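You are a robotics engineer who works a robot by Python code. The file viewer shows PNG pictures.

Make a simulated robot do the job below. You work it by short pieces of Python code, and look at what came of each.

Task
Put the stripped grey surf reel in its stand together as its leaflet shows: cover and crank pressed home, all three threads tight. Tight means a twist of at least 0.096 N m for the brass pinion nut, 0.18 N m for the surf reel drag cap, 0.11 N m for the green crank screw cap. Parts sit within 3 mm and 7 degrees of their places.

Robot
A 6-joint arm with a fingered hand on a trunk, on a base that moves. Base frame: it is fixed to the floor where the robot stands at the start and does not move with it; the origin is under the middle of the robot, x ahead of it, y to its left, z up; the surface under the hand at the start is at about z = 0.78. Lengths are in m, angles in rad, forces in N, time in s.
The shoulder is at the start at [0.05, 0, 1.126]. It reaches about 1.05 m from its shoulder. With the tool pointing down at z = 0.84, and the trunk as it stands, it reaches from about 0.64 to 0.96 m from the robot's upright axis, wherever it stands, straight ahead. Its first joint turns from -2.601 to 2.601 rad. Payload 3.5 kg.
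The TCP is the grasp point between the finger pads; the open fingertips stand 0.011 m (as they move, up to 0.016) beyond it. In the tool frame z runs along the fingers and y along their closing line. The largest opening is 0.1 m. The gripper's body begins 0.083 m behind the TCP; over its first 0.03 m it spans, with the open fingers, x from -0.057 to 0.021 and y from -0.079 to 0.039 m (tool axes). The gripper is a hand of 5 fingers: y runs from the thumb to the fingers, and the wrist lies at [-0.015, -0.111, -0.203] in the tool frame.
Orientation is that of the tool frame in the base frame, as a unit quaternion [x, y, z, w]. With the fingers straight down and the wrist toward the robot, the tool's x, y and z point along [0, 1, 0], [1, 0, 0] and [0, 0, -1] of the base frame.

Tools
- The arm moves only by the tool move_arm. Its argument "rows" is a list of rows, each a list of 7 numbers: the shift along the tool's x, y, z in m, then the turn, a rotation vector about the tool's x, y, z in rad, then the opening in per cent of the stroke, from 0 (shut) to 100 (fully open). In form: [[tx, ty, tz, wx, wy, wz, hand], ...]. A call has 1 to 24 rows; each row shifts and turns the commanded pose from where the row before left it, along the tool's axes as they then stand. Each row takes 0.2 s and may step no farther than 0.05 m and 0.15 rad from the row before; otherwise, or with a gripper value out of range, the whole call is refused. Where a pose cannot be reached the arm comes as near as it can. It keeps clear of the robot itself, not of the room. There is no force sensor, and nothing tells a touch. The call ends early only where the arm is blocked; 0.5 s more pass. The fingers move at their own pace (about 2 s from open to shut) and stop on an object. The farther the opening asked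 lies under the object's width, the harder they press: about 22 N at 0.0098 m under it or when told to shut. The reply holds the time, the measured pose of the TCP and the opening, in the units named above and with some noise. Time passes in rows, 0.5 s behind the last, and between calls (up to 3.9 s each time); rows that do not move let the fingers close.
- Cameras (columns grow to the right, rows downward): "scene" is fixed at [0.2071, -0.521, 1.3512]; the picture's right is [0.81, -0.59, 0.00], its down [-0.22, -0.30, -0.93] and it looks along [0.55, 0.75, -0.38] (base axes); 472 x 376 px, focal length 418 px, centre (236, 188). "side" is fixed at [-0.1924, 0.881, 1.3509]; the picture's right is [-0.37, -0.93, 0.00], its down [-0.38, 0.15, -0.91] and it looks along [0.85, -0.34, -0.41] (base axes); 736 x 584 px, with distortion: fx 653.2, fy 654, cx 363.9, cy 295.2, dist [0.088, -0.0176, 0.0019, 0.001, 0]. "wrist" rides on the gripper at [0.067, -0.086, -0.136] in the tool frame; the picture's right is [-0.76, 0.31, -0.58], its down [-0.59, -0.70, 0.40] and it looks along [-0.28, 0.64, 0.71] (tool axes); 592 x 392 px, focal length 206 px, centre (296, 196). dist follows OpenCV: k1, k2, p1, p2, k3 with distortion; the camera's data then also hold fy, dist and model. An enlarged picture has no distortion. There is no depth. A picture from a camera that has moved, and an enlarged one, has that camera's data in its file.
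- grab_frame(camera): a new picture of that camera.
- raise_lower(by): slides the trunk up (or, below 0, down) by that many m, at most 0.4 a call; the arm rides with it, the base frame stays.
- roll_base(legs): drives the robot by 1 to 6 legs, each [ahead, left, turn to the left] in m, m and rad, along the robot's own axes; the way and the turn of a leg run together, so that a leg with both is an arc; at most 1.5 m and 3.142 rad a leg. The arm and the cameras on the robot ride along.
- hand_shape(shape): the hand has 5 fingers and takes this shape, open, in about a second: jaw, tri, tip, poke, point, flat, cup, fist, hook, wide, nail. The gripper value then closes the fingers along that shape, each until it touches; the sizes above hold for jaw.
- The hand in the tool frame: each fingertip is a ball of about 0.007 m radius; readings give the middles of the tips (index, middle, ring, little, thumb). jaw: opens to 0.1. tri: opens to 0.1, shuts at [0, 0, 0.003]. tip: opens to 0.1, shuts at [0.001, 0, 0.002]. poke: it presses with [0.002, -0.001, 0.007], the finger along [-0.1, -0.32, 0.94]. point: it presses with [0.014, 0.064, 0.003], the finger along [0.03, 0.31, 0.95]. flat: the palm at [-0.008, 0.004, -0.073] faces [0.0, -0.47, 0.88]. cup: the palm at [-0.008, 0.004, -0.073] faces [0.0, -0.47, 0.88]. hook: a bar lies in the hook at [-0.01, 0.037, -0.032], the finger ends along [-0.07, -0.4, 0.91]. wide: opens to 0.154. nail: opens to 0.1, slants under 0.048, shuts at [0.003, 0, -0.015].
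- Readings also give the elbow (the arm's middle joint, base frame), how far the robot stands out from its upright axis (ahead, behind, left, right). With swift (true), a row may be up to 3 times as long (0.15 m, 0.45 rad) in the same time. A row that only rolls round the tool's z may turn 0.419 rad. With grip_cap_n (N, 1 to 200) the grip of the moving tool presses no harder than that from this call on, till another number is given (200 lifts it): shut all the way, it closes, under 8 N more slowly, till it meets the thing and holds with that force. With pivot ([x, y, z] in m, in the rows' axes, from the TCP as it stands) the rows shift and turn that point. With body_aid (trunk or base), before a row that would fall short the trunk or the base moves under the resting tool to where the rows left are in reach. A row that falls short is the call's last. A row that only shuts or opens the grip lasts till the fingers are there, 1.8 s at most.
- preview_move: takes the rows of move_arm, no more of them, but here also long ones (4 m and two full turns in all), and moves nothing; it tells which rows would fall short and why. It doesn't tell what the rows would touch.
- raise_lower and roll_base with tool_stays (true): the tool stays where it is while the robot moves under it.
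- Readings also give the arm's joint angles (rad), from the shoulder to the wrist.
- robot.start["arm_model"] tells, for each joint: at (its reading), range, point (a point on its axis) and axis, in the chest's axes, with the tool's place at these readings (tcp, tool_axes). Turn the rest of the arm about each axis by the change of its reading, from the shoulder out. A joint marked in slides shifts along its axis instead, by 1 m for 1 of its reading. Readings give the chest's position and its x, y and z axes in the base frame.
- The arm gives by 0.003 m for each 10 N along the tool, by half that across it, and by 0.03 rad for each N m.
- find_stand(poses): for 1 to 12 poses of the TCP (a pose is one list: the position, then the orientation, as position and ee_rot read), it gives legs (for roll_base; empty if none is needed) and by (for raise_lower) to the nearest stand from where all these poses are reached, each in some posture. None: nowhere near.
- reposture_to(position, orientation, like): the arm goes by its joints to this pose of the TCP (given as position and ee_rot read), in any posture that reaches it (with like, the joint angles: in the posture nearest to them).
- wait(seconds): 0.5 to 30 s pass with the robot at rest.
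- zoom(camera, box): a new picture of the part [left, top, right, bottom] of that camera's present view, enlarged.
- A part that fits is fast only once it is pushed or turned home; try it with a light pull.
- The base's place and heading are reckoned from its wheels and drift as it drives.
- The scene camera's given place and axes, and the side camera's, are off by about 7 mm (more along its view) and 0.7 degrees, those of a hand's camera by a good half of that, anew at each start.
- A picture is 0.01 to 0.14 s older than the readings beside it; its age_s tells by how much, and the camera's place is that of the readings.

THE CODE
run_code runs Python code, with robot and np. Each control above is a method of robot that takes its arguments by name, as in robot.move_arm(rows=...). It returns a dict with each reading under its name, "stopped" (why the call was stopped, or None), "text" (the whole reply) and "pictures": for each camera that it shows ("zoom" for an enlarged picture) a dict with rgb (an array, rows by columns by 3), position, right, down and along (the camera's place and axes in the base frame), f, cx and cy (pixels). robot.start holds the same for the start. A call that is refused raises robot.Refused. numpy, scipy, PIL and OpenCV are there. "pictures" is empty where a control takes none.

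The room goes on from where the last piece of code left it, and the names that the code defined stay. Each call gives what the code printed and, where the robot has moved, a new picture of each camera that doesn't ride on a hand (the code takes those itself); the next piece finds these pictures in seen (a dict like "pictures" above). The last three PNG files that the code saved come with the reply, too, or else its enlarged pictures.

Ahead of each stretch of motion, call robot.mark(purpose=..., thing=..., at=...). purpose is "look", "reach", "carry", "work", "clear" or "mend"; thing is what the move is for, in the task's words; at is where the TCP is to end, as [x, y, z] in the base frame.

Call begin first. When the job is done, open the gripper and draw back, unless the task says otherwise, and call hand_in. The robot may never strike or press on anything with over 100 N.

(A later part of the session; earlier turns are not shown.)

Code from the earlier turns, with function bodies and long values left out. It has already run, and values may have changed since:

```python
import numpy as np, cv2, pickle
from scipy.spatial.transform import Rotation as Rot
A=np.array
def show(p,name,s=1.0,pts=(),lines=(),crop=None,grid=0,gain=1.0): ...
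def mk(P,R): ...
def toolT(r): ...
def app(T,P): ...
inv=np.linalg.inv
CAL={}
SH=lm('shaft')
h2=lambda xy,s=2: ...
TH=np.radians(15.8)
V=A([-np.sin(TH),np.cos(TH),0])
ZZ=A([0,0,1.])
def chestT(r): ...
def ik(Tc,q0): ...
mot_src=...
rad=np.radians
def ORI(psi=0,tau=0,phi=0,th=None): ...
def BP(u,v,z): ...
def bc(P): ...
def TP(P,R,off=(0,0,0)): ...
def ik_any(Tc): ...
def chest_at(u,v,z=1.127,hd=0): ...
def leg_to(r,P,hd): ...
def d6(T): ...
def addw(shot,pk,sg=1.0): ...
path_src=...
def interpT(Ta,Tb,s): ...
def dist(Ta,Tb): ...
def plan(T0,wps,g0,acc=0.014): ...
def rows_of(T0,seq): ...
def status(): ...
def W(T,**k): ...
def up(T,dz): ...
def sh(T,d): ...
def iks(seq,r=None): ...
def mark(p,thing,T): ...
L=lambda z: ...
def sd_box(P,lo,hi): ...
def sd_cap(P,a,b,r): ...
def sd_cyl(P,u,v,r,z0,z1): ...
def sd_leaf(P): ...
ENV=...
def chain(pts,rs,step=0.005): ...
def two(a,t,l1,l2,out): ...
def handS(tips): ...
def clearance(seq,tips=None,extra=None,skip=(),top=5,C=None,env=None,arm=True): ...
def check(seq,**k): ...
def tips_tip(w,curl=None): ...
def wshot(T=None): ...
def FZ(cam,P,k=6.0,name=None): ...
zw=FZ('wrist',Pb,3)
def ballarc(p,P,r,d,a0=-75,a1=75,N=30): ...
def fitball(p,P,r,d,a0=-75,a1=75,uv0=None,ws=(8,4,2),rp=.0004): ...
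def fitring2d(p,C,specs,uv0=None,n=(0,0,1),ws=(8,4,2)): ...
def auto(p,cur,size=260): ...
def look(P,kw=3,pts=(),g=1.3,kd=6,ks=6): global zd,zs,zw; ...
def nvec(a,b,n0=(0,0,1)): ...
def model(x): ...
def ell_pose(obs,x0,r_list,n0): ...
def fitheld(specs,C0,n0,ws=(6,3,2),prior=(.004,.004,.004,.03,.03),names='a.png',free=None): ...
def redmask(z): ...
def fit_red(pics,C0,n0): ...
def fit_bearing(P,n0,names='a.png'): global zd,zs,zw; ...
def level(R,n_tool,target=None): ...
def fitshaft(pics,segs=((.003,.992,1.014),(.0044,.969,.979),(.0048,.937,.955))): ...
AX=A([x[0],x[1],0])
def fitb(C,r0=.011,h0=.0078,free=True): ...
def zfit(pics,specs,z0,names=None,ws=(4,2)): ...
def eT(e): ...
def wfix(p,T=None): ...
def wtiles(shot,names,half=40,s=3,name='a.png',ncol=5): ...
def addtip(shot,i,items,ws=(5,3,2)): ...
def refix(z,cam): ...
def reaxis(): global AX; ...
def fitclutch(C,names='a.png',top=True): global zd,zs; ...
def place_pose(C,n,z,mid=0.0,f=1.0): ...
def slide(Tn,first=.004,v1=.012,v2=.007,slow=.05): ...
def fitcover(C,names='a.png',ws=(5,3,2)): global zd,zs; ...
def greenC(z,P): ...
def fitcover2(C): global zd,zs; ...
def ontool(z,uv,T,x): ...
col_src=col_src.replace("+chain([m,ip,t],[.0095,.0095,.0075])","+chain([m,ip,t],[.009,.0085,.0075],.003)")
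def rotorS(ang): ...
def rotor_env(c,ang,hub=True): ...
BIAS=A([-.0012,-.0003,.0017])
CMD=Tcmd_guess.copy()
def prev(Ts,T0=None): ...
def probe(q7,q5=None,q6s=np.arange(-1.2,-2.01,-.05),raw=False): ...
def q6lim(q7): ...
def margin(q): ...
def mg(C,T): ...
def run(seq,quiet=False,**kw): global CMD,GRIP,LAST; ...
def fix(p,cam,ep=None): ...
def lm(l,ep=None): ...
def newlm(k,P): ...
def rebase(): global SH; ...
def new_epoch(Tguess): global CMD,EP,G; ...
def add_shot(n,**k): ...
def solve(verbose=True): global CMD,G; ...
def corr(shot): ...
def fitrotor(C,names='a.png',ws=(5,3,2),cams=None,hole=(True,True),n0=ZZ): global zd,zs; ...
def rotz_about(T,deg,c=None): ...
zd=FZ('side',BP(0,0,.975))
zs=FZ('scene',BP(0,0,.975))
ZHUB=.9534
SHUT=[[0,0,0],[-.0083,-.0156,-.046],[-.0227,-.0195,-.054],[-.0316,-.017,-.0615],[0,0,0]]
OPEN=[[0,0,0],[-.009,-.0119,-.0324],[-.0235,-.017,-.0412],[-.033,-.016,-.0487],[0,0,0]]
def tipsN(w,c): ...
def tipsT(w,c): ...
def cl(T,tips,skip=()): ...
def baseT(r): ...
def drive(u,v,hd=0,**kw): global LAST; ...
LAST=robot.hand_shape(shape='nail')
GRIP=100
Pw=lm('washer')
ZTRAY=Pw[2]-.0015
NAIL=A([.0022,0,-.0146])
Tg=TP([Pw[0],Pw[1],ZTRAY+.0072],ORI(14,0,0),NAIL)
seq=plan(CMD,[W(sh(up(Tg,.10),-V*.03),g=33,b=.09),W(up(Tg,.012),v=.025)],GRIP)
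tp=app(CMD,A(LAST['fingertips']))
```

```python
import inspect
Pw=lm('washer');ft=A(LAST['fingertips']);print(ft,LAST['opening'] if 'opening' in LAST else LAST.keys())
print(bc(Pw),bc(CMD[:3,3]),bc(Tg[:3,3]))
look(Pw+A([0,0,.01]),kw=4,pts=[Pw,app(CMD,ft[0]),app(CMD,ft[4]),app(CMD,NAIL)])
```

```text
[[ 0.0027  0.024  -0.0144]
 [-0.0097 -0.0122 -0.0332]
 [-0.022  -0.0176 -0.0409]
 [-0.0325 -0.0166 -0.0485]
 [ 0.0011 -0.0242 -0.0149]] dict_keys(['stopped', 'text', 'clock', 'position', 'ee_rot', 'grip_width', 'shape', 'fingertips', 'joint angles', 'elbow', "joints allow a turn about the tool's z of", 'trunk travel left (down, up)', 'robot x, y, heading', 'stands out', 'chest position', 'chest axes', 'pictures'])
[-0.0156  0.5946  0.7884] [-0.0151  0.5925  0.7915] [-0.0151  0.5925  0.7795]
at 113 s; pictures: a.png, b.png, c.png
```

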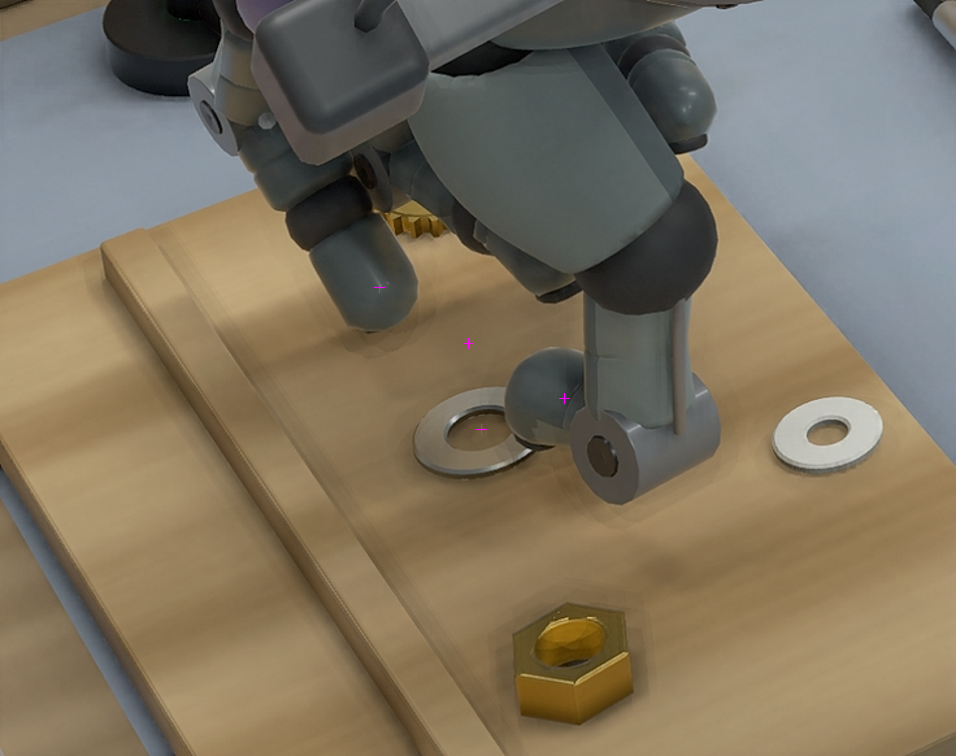

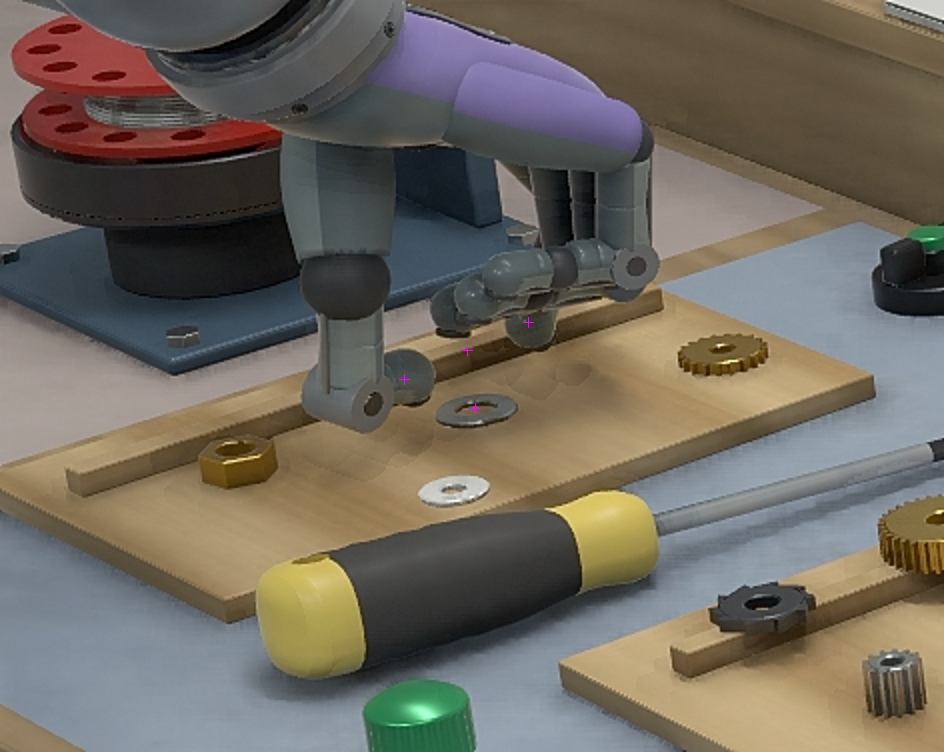

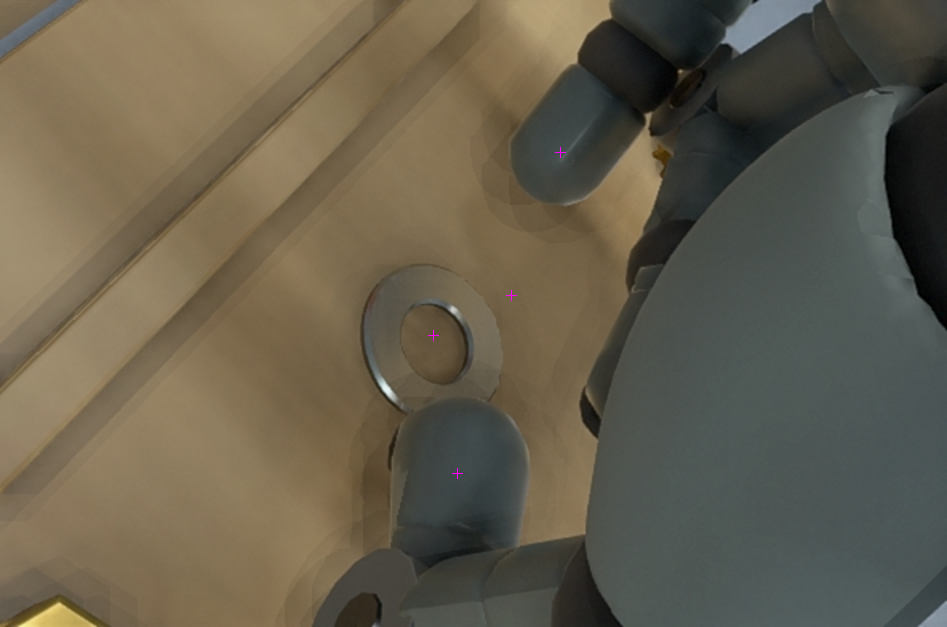

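```python
mark('reach','steel washer',Tg)
seq=plan(CMD,[W(Tg,v=.006)],GRIP,acc=.006)
print(len(seq))
run(seq+[(Tg,0),(Tg,0),(Tg,0)],grip_cap_n=5)
print(LAST['grip_width'],LAST['fingertips'])
look(Pw+A([0,0,.005]),kw=4,pts=[Pw])
```

```text
3
t 115.8 bench [-0.01    0.5889  0.7822] err mm [ 5.8 -2.1  2.7] rot [ 0.0017 -0.001  -0.0124] w 0.0125 chest z 1.2082
   tips [[0.0047, 0.0131, -0.0148], [-0.0082, -0.0153, -0.0433], [-0.0229, -0.0187, -0.0503], [-0.031, -0.0183, -0.059], [0.0031, -0.0154, -0.014]] q [-0.78, 1.271, 0.0, 0.274, -0.468, -0.752, 0.803]
0.0125 [[0.0047, 0.0131, -0.0148], [-0.0082, -0.0153, -0.0433], [-0.0229, -0.0187, -0.0503], [-0.031, -0.0183, -0.059], [0.0031, -0.0154, -0.014]]
at 116 s; pictures: scene, side, a.png, b.png, c.png
```

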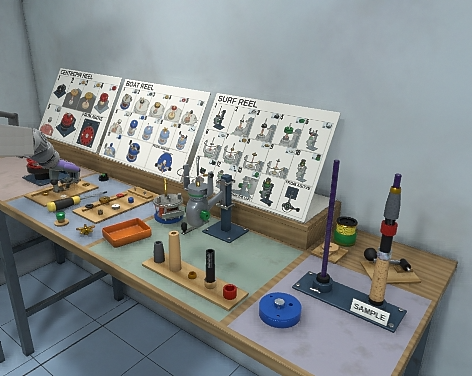

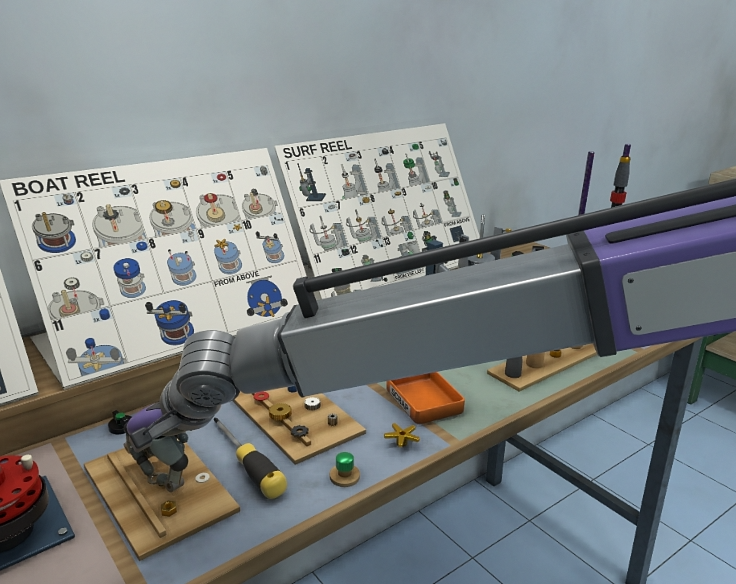

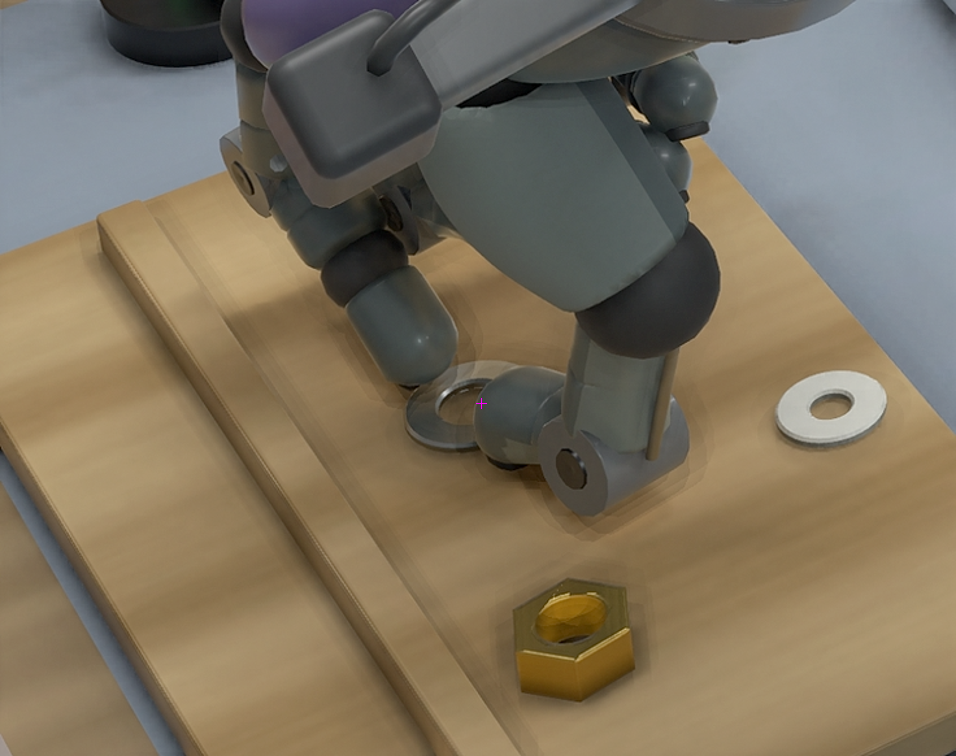

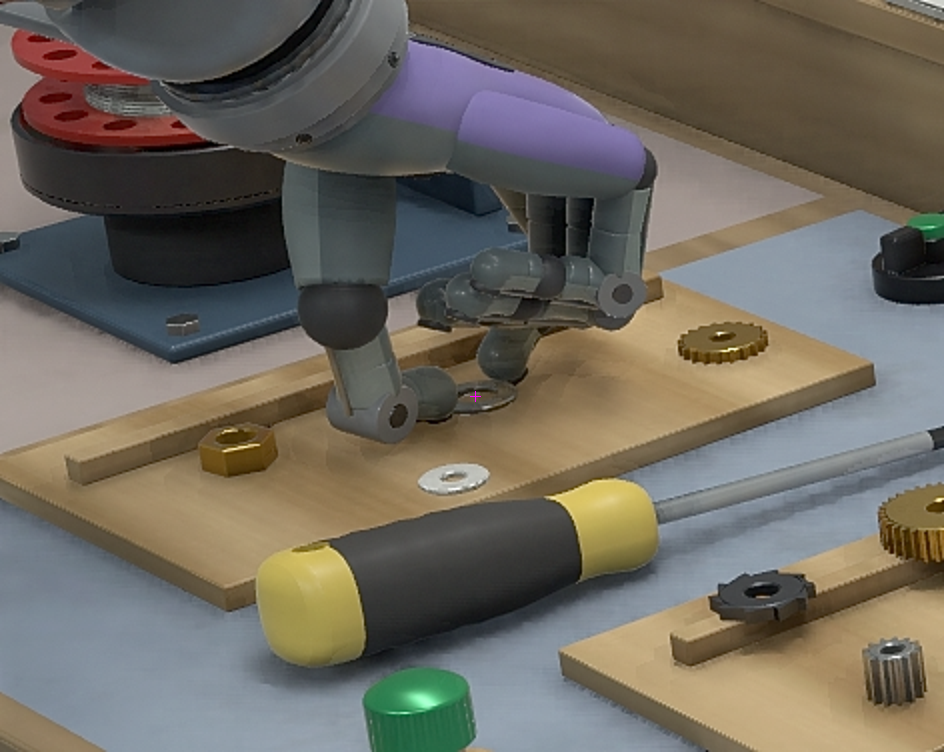

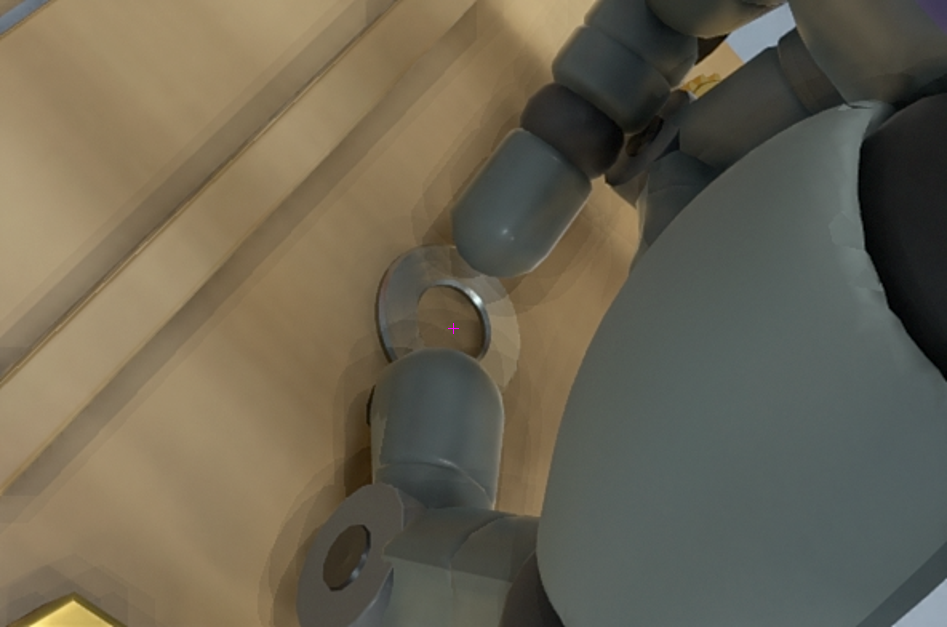

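```python
mark('carry','steel washer',up(Tg,.03))
run([(up(Tg,z),0) for z in (.003,.008,.016,.024,.030)])
look(Pw+A([0,0,.03]),kw=5,pts=[Pw+A([0,0,.03])])
```

```text
t 117.7 bench [-0.0089  0.5885  0.8106] err mm [ 7.  -2.1  1.1] rot [ 0.      0.     -0.0124] w 0.012 chest z 1.2082
   tips [[0.0039, 0.0143, -0.0139], [-0.0088, -0.0159, -0.0461], [-0.0233, -0.0196, -0.0534], [-0.0325, -0.0164, -0.0598], [0.0024, -0.0144, -0.015]] q [-0.78, 1.309, 0.0, 0.265, -0.45, -0.787, 0.777]
at 118 s; pictures: scene, side, a.png, b.png, c.png
```

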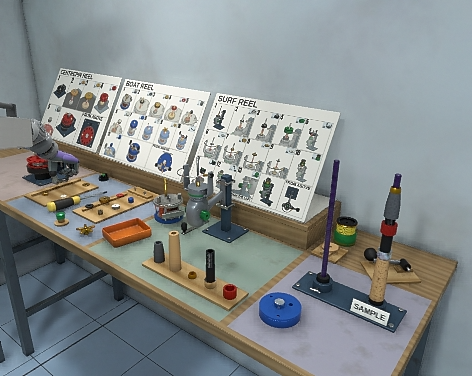

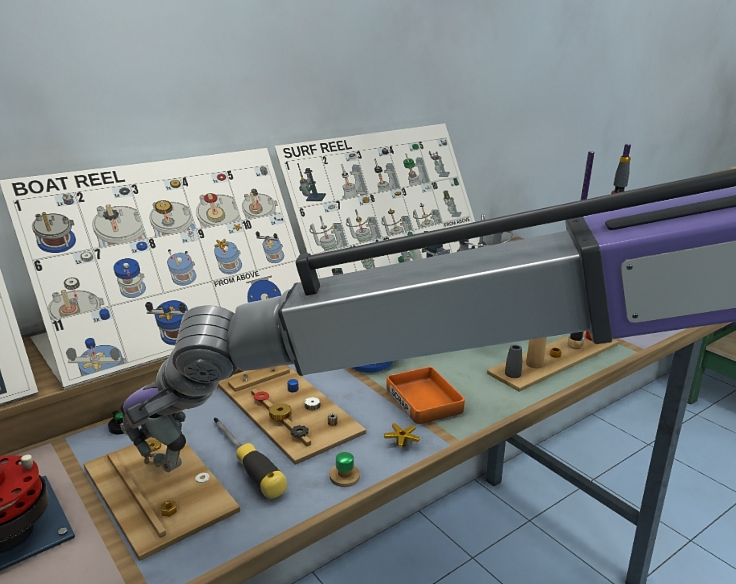

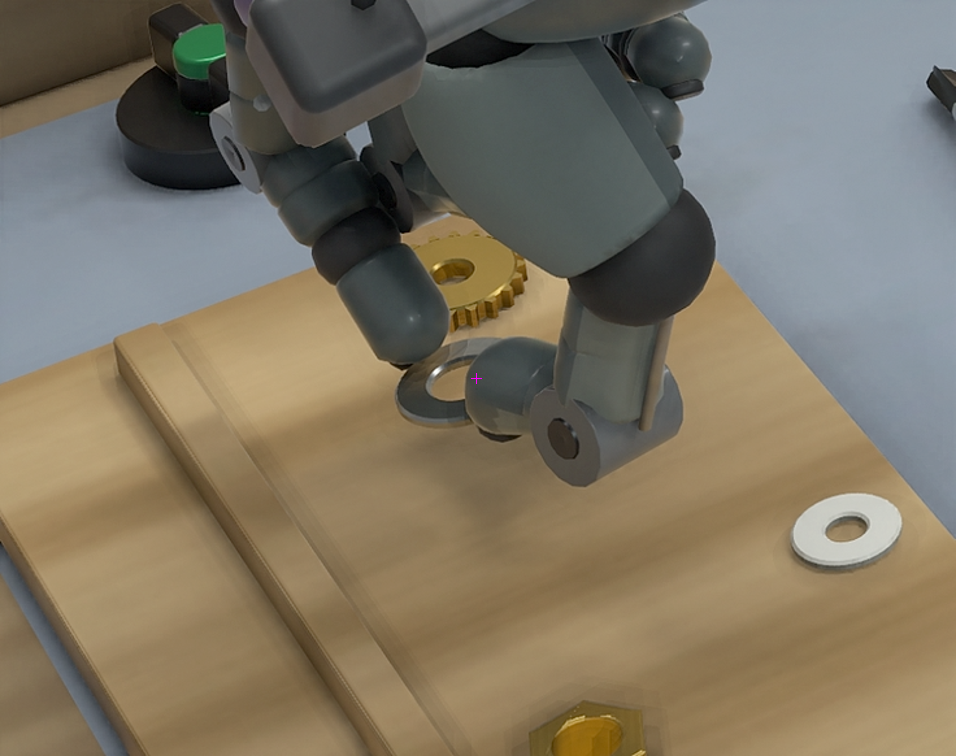

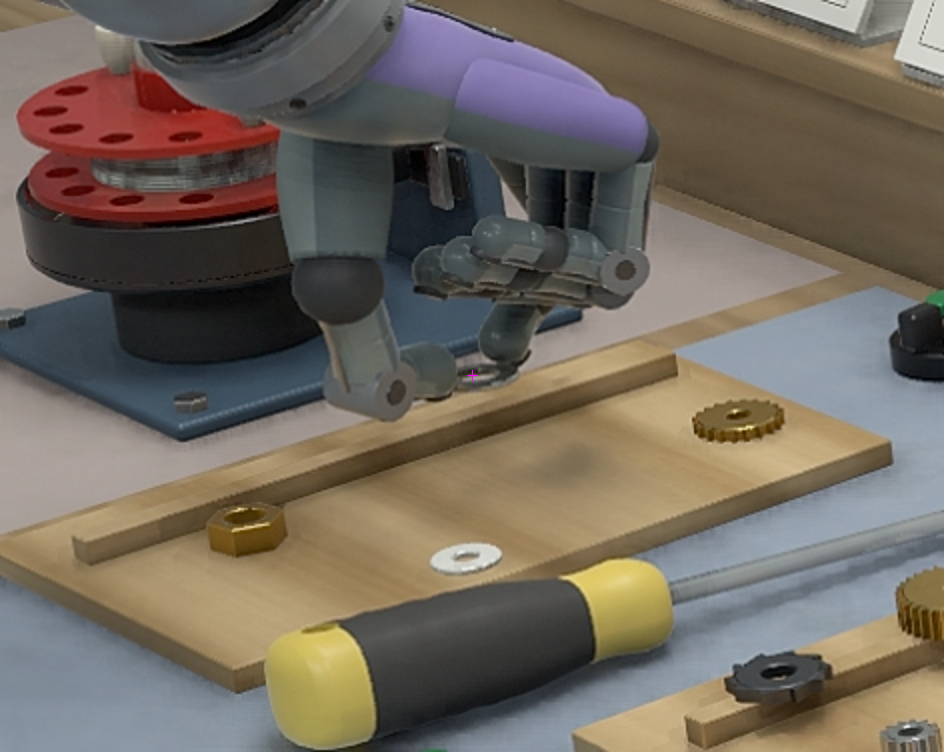

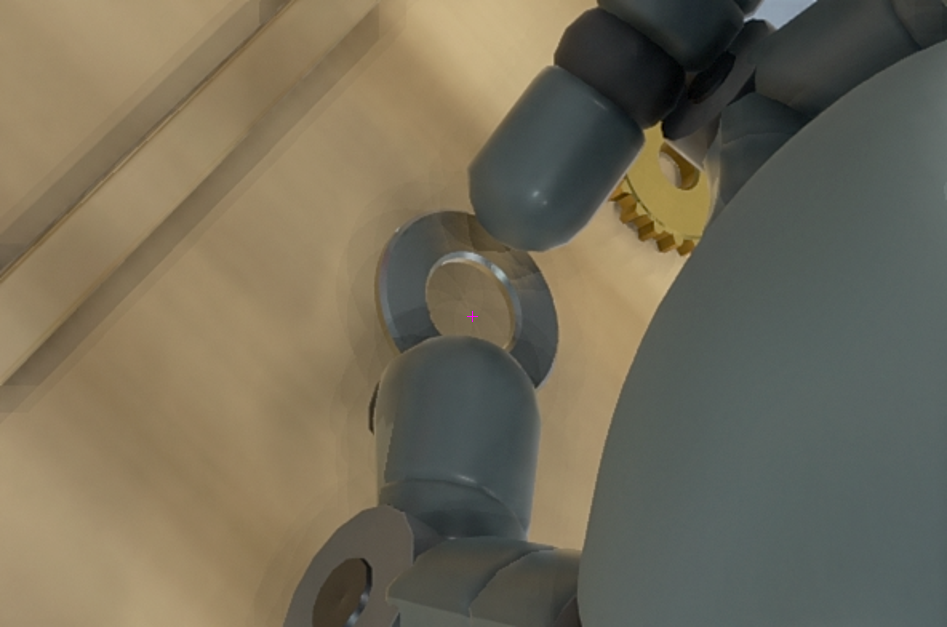

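```python
C0=Pw+A([0,0,.03])
C,n,e=fitheld([(zw,[(.0107,0,[(-150,-40),(60,160)]),(.0058,0,[(60,300)])]),(zd,[(.0107,0,[(-100,-10),(150,260)]),(.0058,0,[(170,320)])]),(zs,[(.011,-.0008,[(-30,90)])])],C0,ZZ,ws=(8,5,3,2))
print(bc(C),n,e,app(inv(CMD),C),CMD[:3,:3].T@n)
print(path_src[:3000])
```

```text
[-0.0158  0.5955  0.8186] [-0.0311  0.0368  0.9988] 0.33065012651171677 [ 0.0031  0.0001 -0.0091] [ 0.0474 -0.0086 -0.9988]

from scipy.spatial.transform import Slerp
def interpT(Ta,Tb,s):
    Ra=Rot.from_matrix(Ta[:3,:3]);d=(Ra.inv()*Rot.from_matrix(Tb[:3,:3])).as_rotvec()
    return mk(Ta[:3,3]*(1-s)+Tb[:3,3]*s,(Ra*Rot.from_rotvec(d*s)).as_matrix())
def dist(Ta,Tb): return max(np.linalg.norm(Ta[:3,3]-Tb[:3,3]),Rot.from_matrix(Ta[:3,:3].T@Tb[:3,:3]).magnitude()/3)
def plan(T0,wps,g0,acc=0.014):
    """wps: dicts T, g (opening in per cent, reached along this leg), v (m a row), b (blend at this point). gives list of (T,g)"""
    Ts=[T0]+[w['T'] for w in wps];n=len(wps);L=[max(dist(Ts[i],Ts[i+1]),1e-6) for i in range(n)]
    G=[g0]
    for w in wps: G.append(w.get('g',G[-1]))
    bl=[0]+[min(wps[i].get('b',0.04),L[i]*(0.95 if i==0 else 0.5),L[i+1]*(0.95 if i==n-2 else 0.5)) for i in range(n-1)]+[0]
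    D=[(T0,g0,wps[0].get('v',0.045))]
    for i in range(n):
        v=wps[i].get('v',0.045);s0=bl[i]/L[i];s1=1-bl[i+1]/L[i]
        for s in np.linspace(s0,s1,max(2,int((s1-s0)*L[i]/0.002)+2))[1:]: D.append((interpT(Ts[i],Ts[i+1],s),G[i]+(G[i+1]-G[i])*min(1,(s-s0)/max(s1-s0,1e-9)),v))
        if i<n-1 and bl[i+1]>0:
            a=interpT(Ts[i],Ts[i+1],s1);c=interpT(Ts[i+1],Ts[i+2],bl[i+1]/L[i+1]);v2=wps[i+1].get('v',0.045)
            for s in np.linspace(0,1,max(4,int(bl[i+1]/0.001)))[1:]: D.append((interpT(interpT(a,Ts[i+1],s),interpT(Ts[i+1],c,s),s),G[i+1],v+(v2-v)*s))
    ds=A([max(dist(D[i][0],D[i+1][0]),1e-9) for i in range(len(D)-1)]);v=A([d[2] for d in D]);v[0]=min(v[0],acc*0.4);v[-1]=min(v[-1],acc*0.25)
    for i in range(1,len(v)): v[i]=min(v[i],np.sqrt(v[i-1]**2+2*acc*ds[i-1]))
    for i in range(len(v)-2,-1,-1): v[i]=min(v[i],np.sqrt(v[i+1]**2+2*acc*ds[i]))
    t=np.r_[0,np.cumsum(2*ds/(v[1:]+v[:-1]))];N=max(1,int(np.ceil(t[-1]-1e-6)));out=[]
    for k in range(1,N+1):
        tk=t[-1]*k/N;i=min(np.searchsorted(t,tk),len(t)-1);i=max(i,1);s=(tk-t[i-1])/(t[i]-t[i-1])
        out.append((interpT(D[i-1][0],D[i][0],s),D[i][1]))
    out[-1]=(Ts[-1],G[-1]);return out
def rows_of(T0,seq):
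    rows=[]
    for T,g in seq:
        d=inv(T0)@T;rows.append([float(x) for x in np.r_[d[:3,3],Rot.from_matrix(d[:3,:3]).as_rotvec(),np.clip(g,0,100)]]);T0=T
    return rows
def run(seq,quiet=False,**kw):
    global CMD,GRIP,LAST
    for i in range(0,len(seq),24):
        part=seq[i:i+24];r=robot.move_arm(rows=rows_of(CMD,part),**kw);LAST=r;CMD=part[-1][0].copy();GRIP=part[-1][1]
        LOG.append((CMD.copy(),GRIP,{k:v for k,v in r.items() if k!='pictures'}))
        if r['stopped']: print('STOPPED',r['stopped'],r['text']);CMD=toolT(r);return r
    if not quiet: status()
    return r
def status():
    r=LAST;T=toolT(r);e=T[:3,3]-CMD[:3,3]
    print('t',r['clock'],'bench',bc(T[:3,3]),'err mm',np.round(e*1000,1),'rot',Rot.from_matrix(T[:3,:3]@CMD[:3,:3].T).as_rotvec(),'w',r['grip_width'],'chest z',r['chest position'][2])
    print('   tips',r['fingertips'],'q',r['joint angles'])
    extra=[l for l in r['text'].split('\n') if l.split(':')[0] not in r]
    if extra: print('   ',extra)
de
at 118 s; pictures: a.png
```

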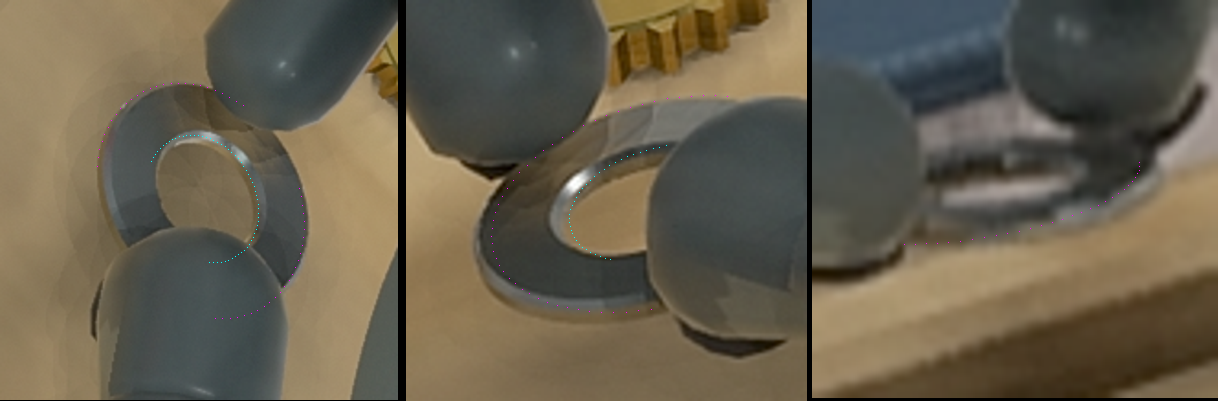

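```python
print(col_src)
Cw=A([.0035,.0001,-.0091])
for psi in (5,12,20):
  for tau,phi in ((10,10),(10,5),(12,12),(8,14)):
    o=[]
    for z in (.970,.966,.962):
        T=TP([AX[0],AX[1],z],ORI(psi,tau,phi),Cw)
        c=clearance([(T,0)],tips=tipsN(.016,OPEN),top=2)
        o.append(c)
    print(psi,tau,phi,o)
```

```text
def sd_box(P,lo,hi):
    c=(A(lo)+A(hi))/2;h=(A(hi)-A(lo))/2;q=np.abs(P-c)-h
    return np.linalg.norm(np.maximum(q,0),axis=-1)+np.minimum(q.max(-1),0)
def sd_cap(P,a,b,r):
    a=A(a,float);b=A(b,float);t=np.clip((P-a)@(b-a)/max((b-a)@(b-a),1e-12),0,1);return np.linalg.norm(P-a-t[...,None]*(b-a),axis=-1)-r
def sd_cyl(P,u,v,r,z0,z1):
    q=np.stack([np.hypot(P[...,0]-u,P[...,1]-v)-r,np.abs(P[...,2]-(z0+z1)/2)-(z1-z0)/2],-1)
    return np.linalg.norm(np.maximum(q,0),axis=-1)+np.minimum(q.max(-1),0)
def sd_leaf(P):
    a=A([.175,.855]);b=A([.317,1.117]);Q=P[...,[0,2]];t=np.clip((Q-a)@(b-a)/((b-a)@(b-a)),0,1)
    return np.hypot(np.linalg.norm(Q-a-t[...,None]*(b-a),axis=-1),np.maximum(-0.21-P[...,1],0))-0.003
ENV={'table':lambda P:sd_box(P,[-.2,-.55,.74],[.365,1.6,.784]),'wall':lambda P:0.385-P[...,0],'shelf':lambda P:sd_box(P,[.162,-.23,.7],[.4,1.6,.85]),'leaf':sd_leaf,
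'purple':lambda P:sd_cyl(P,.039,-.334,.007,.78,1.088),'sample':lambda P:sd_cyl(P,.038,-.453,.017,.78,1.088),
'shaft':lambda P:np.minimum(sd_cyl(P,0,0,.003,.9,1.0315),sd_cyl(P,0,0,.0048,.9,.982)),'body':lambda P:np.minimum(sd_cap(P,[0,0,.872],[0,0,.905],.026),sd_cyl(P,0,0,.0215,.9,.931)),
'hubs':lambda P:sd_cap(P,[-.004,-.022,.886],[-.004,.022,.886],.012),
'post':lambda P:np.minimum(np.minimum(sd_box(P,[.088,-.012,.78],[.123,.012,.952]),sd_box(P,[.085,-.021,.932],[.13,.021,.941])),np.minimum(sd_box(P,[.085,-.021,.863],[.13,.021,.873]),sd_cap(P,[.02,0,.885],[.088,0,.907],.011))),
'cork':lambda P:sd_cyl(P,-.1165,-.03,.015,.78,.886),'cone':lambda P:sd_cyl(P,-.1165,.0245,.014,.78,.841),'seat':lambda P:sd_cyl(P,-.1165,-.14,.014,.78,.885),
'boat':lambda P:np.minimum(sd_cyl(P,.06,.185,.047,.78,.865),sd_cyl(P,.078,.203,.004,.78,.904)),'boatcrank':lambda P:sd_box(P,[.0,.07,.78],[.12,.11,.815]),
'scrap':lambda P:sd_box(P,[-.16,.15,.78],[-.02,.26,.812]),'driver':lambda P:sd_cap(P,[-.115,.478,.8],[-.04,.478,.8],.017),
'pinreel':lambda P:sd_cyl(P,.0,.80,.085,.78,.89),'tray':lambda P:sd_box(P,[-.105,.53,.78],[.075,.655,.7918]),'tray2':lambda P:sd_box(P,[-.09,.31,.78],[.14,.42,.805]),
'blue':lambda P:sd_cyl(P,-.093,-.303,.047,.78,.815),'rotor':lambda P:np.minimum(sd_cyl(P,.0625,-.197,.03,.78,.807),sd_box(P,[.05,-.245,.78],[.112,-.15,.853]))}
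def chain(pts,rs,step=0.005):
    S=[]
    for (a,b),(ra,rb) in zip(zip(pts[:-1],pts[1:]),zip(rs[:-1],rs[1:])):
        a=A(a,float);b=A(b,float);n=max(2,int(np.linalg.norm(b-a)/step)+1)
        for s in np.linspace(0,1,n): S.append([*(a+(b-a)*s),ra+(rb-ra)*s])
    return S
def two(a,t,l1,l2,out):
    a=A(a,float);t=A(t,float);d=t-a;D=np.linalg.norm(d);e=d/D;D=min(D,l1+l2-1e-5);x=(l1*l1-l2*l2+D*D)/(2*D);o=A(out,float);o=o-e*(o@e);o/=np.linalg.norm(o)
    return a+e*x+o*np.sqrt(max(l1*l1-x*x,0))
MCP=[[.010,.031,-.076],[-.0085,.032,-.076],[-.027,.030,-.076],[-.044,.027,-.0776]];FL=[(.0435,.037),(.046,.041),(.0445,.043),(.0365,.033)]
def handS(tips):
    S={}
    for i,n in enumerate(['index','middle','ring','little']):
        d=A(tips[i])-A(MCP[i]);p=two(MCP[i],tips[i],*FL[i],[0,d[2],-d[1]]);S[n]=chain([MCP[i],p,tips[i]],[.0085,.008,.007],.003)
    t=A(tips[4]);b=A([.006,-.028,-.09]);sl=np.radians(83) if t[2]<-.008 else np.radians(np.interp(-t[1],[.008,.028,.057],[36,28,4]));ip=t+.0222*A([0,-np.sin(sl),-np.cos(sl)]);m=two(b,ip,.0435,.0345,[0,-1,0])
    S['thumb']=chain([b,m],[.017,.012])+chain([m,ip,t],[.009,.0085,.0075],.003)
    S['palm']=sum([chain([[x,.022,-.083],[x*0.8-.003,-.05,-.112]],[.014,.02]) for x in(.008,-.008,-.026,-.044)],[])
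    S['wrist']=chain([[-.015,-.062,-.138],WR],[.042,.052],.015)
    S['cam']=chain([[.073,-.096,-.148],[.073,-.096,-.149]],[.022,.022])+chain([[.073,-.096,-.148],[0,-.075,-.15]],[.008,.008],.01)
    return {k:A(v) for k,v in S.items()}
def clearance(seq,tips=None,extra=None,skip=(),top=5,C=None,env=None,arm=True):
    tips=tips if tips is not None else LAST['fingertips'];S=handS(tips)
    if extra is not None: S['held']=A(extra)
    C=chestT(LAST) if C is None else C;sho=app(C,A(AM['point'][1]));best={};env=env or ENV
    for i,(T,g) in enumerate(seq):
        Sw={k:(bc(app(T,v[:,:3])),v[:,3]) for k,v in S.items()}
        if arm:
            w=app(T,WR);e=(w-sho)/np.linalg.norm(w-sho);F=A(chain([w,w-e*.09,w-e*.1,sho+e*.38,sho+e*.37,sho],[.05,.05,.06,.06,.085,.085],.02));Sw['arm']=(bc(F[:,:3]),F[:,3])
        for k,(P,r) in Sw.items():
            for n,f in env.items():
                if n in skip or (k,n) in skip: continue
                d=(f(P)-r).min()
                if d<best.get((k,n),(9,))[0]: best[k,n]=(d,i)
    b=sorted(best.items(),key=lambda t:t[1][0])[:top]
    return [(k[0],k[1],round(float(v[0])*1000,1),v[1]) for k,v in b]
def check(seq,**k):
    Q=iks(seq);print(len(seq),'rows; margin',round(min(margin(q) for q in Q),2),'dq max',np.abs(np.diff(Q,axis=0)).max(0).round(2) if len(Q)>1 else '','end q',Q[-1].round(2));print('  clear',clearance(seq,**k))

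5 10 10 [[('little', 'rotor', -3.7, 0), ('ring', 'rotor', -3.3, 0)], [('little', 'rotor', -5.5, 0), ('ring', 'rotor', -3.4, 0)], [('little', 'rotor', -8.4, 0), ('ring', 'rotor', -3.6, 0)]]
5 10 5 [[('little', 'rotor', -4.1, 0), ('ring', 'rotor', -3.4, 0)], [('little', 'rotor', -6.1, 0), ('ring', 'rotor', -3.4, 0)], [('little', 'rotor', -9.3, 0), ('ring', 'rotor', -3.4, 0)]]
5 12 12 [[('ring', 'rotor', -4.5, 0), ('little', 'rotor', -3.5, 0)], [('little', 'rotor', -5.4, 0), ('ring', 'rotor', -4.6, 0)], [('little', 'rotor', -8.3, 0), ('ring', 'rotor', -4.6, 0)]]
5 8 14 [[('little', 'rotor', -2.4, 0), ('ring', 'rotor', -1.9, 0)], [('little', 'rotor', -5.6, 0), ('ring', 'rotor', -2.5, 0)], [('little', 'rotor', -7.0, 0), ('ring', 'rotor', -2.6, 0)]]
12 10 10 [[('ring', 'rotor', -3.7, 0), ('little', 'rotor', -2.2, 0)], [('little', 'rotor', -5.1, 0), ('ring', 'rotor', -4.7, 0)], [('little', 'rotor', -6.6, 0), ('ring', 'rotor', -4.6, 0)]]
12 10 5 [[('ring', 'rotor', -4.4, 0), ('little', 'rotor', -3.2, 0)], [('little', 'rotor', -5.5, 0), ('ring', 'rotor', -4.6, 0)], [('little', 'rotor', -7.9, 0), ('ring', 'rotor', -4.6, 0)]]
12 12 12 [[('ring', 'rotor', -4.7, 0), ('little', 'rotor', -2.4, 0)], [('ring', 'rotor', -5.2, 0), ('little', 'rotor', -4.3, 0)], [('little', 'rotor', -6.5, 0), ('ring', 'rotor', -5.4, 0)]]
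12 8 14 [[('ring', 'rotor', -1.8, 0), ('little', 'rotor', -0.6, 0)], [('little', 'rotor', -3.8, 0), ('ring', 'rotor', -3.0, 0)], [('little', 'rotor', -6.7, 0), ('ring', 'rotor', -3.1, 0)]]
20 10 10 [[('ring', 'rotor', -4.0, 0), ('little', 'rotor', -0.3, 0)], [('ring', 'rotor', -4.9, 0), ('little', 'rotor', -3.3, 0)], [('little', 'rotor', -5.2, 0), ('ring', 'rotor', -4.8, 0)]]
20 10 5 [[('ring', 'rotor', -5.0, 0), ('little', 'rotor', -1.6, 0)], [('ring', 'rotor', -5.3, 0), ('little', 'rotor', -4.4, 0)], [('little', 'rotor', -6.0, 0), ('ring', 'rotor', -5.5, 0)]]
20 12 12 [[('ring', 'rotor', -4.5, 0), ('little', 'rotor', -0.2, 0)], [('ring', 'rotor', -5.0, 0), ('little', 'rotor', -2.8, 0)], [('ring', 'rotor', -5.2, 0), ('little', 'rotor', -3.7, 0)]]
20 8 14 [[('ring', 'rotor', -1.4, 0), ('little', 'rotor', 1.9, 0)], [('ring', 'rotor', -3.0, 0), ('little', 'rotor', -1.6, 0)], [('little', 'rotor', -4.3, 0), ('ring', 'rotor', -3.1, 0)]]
at 118 s; pictures: none, as the robot has not moved
```

```python
def curl(g): return (A(SHUT)+(A(OPEN)-A(SHUT))*g/33.).tolist()
for psi in (12,20,28):
  for tau,phi in ((10,10),(8,14),(6,14)):
    for z in (.970,.964):
        T=TP([AX[0],AX[1],z],ORI(psi,tau,phi),Cw)
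        c=clearance([(T,0)],tips=tipsN(.012,curl(0)),top=3);c2=clearance([(T,0)],tips=tipsN(.017,curl(17)),top=3)
        print(psi,tau,phi,z,[x[:3] for x in c],[x[:3] for x in c2])
```

```text
12 10 10 0.97 [('ring', 'rotor', -0.0), ('thumb', 'shaft', 1.0), ('index', 'shaft', 1.8)] [('ring', 'rotor', -2.0), ('thumb', 'rotor', 0.6), ('little', 'rotor', 1.5)]
12 10 10 0.964 [('ring', 'rotor', -3.2), ('little', 'rotor', 0.6), ('thumb', 'shaft', 1.0)] [('ring', 'rotor', -4.2), ('little', 'rotor', -2.9), ('thumb', 'rotor', 0.0)]
12 8 14 0.97 [('thumb', 'shaft', 0.4), ('index', 'shaft', 1.9), ('ring', 'rotor', 2.6)] [('ring', 'rotor', 0.2), ('thumb', 'rotor', 2.6), ('thumb', 'shaft', 2.8)]
12 8 14 0.964 [('ring', 'rotor', -0.6), ('thumb', 'shaft', 0.4), ('index', 'shaft', 1.9)] [('ring', 'rotor', -2.3), ('little', 'rotor', -1.0), ('thumb', 'shaft', 2.2)]
12 6 14 0.97 [('thumb', 'shaft', 0.4), ('index', 'shaft', 1.9), ('ring', 'rotor', 4.0)] [('ring', 'rotor', 1.7), ('thumb', 'rotor', 2.7), ('thumb', 'shaft', 2.8)]
12 6 14 0.964 [('thumb', 'shaft', 0.4), ('ring', 'rotor', 0.8), ('index', 'shaft', 1.9)] [('ring', 'rotor', -0.8), ('little', 'rotor', -0.2), ('thumb', 'shaft', 1.4)]
20 10 10 0.97 [('thumb', 'shaft', 1.0), ('index', 'shaft', 1.8), ('ring', 'rotor', 2.4)] [('ring', 'rotor', -0.9), ('thumb', 'rotor', 0.7), ('thumb', 'shaft', 3.5)]
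20 10 10 0.964 [('ring', 'rotor', -1.6), ('thumb', 'shaft', 1.0), ('thumb', 'rotor', 1.7)] [('ring', 'rotor', -4.3), ('little', 'rotor', -0.1), ('thumb', 'rotor', 0.0)]
20 8 14 0.97 [('thumb', 'shaft', 0.4), ('index', 'shaft', 1.9), ('thumb', 'rotor', 4.7)] [('ring', 'rotor', 1.9), ('thumb', 'rotor', 2.6), ('thumb', 'shaft', 2.8)]
20 8 14 0.964 [('thumb', 'shaft', 0.4), ('ring', 'rotor', 1.6), ('index', 'shaft', 1.9)] [('ring', 'rotor', -1.7), ('thumb', 'shaft', 2.2), ('little', 'rotor', 2.2)]
20 6 14 0.97 [('thumb', 'shaft', 0.4), ('index', 'shaft', 1.9), ('thumb', 'rotor', 4.9)] [('thumb', 'rotor', 2.8), ('thumb', 'shaft', 2.8), ('ring', 'rotor', 3.3)]
20 6 14 0.964 [('thumb', 'shaft', 0.4), ('index', 'shaft', 1.9), ('ring', 'rotor', 3.0)] [('ring', 'rotor', -0.2), ('thumb', 'shaft', 1.4), ('thumb', 'rotor', 2.6)]
28 10 10 0.97 [('thumb', 'shaft', 1.0), ('index', 'shaft', 1.8), ('thumb', 'rotor', 2.1)] [('ring', 'rotor', 0.7), ('thumb', 'rotor', 0.8), ('thumb', 'shaft', 3.4)]
28 10 10 0.964 [('ring', 'rotor', 0.5), ('thumb', 'shaft', 1.0), ('thumb', 'rotor', 1.1)] [('ring', 'rotor', -3.9), ('thumb', 'rotor', 0.1), ('little', 'rotor', 3.0)]
28 8 14 0.97 [('thumb', 'shaft', 0.4), ('index', 'shaft', 1.9), ('thumb', 'rotor', 4.3)] [('thumb', 'rotor', 2.7), ('thumb', 'shaft', 2.8), ('ring', 'rotor', 3.9)]
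28 8 14 0.964 [('thumb', 'shaft', 0.4), ('index', 'shaft', 1.9), ('thumb', 'rotor', 3.7)] [('ring', 'rotor', -0.4), ('thumb', 'shaft', 2.2), ('thumb', 'rotor', 2.5)]
28 6 14 0.97 [('thumb', 'shaft', 0.3), ('index', 'shaft', 1.9), ('thumb', 'rotor', 4.9)] [('thumb', 'rotor', 2.7), ('thumb', 'shaft', 2.7), ('index', 'shaft', 4.3)]
28 6 14 0.964 [('thumb', 'shaft', 0.3), ('index', 'shaft', 1.9), ('thumb', 'rotor', 4.5)] [('ring', 'rotor', 0.9), ('thumb', 'shaft', 1.4), ('thumb', 'rotor', 2.6)]
at 118 s; pictures: none, as the robot has not moved
```

```python
Rp=ORI(24,7,11)
Tn=TP([AX[0],AX[1],SH[2]+.009],Rp,Cw)
Ta=mk(BP(-.02,.50,.95),interpT(CMD,Tn,.3)[:3,:3]);Tb=sh(up(Tn,.03),V*.06)
seq=plan(CMD,[W(Ta,v=.04,b=.1),W(Tb,v=.045,b=.05),W(Tn,v=.02)],0,acc=.010)
check(seq,tips=tipsN(.012,curl(0)))
mark('carry','steel washer',TP([AX[0],AX[1],.966],Rp,Cw))
run(seq)
look(A([AX[0],AX[1],SH[2]+.005]),kw=5,pts=[SH,app(CMD,Cw)])
```

```text
20 rows; margin 0.36 dq max [0.08 0.04 0.   0.02 0.06 0.06 0.1 ] end q [ 0.19  1.63  0.    0.12  0.36 -1.33 -0.62]
  clear [('index', 'shaft', 7.7, 19), ('thumb', 'shaft', 11.2, 19), ('middle', 'shaft', 26.8, 19), ('ring', 'shaft', 34.1, 18), ('index', 'rail', 36.3, 0)]
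t 122.3 bench [ 0.0001 -0.0066  1.0315] err mm [ 1.8 -3.2  3.6] rot [-0.0021  0.0033 -0.012 ] w 0.0129 chest z 1.2085
   tips [[0.0024, 0.0133, -0.0156], [-0.0088, -0.0159, -0.0461], [-0.0233, -0.0196, -0.0534], [-0.0316, -0.018, -0.061], [0.0015, -0.0147, -0.0135]] q [0.192, 1.639, 0.0, 0.115, 0.356, -1.333, -0.607]
at 122 s; pictures: scene, side, a.png, b.png, c.png
```

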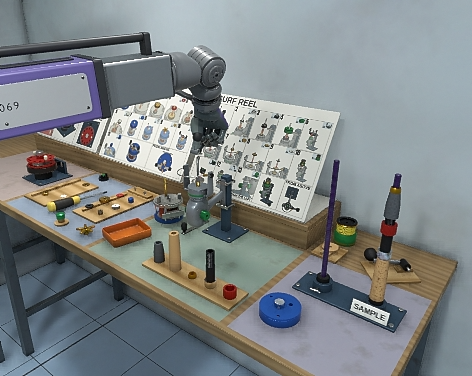

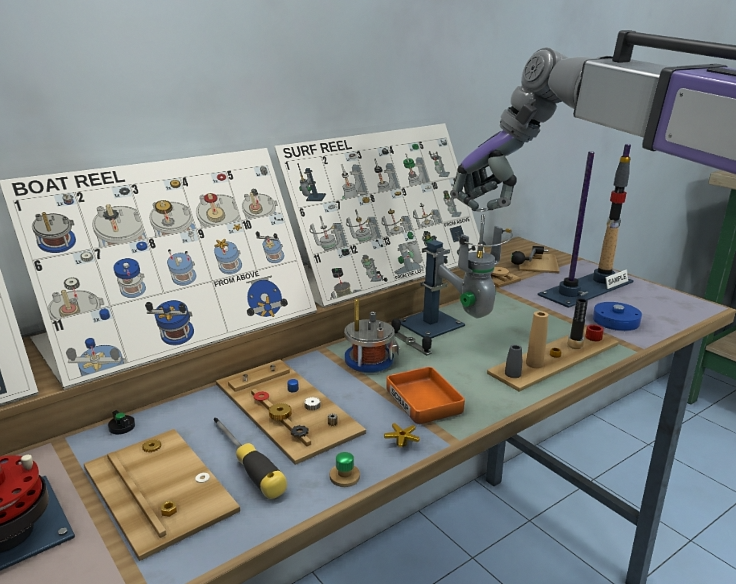

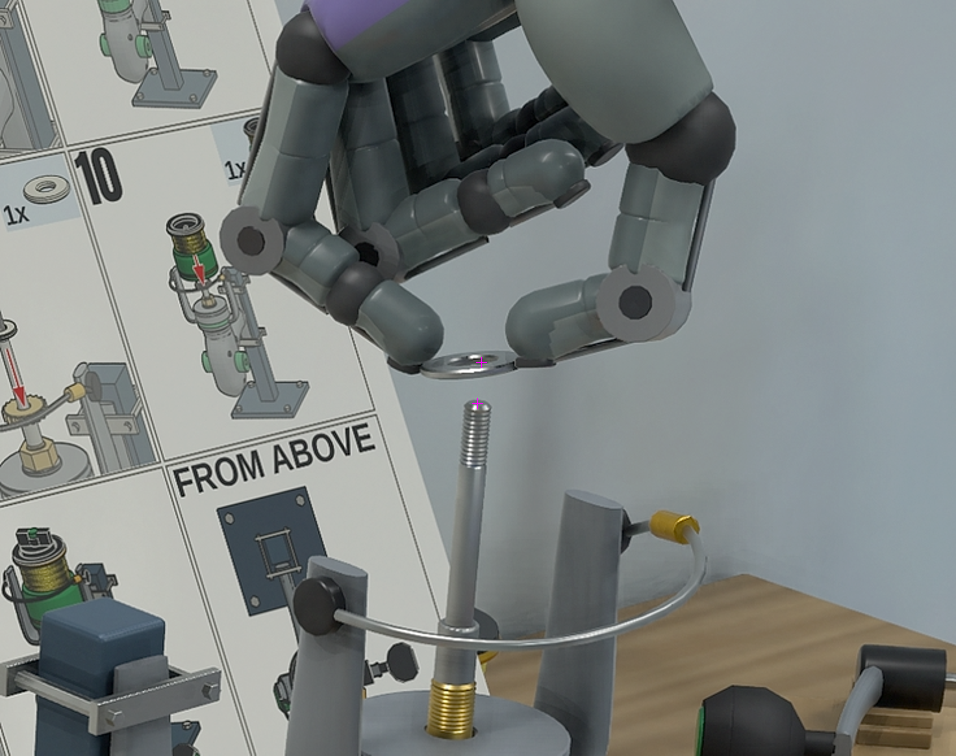

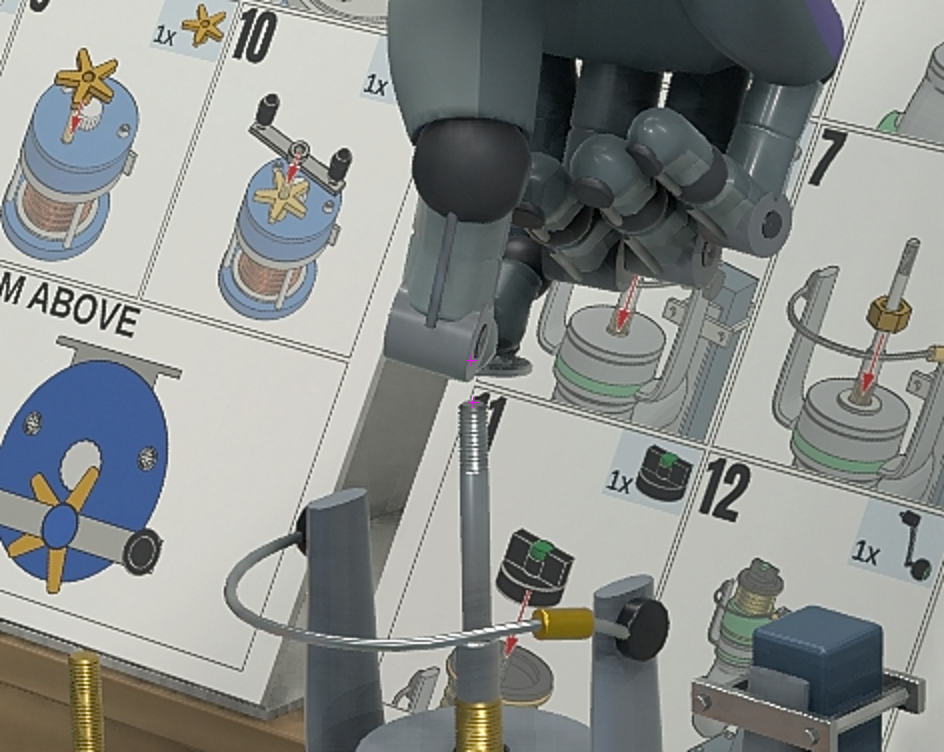

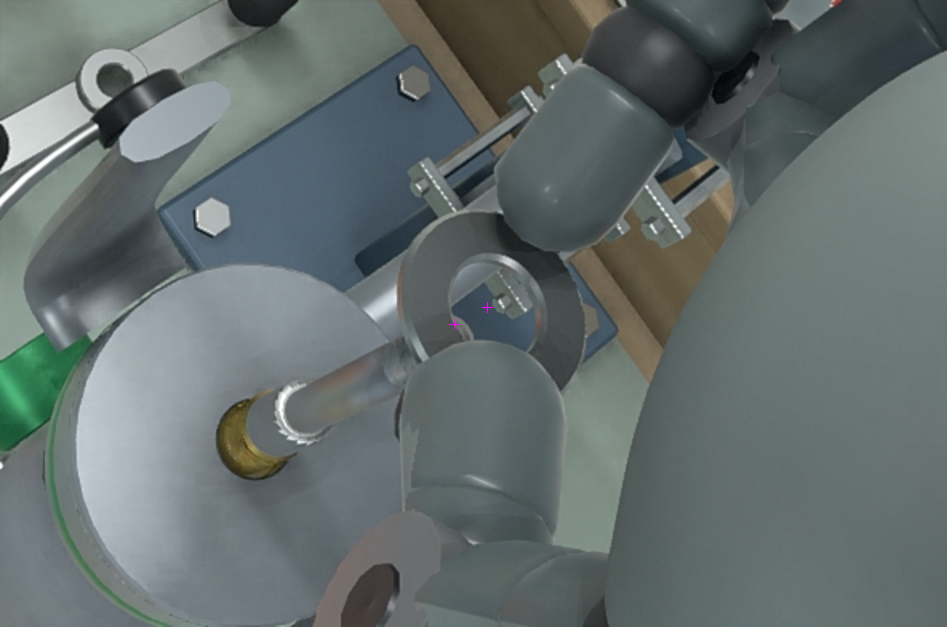

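```python
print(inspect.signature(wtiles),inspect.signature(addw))
print(mot_src[:3000])
add_shot('w6a')
wtiles('w6a',['boltBL','sbolt','bolt1','bolt2','boatpin','cone','cork','boltFR','leafTR'],half=60,s=2)
```

```text
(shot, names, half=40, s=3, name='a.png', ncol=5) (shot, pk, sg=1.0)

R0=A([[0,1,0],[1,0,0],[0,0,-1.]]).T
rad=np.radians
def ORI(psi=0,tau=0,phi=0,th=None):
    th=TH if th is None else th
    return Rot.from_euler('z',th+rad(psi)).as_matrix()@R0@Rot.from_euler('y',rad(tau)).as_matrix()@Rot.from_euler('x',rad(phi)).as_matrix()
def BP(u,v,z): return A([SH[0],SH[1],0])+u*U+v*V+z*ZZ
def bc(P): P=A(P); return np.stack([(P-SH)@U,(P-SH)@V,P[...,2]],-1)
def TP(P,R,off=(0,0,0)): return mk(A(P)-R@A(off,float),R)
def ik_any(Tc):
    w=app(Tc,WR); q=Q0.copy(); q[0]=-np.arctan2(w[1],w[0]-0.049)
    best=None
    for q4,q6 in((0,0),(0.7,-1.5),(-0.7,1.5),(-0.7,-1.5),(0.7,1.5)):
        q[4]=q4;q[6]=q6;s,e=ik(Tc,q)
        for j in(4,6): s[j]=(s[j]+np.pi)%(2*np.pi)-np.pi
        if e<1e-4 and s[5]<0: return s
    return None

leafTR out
at 122 s; pictures: a.png
```

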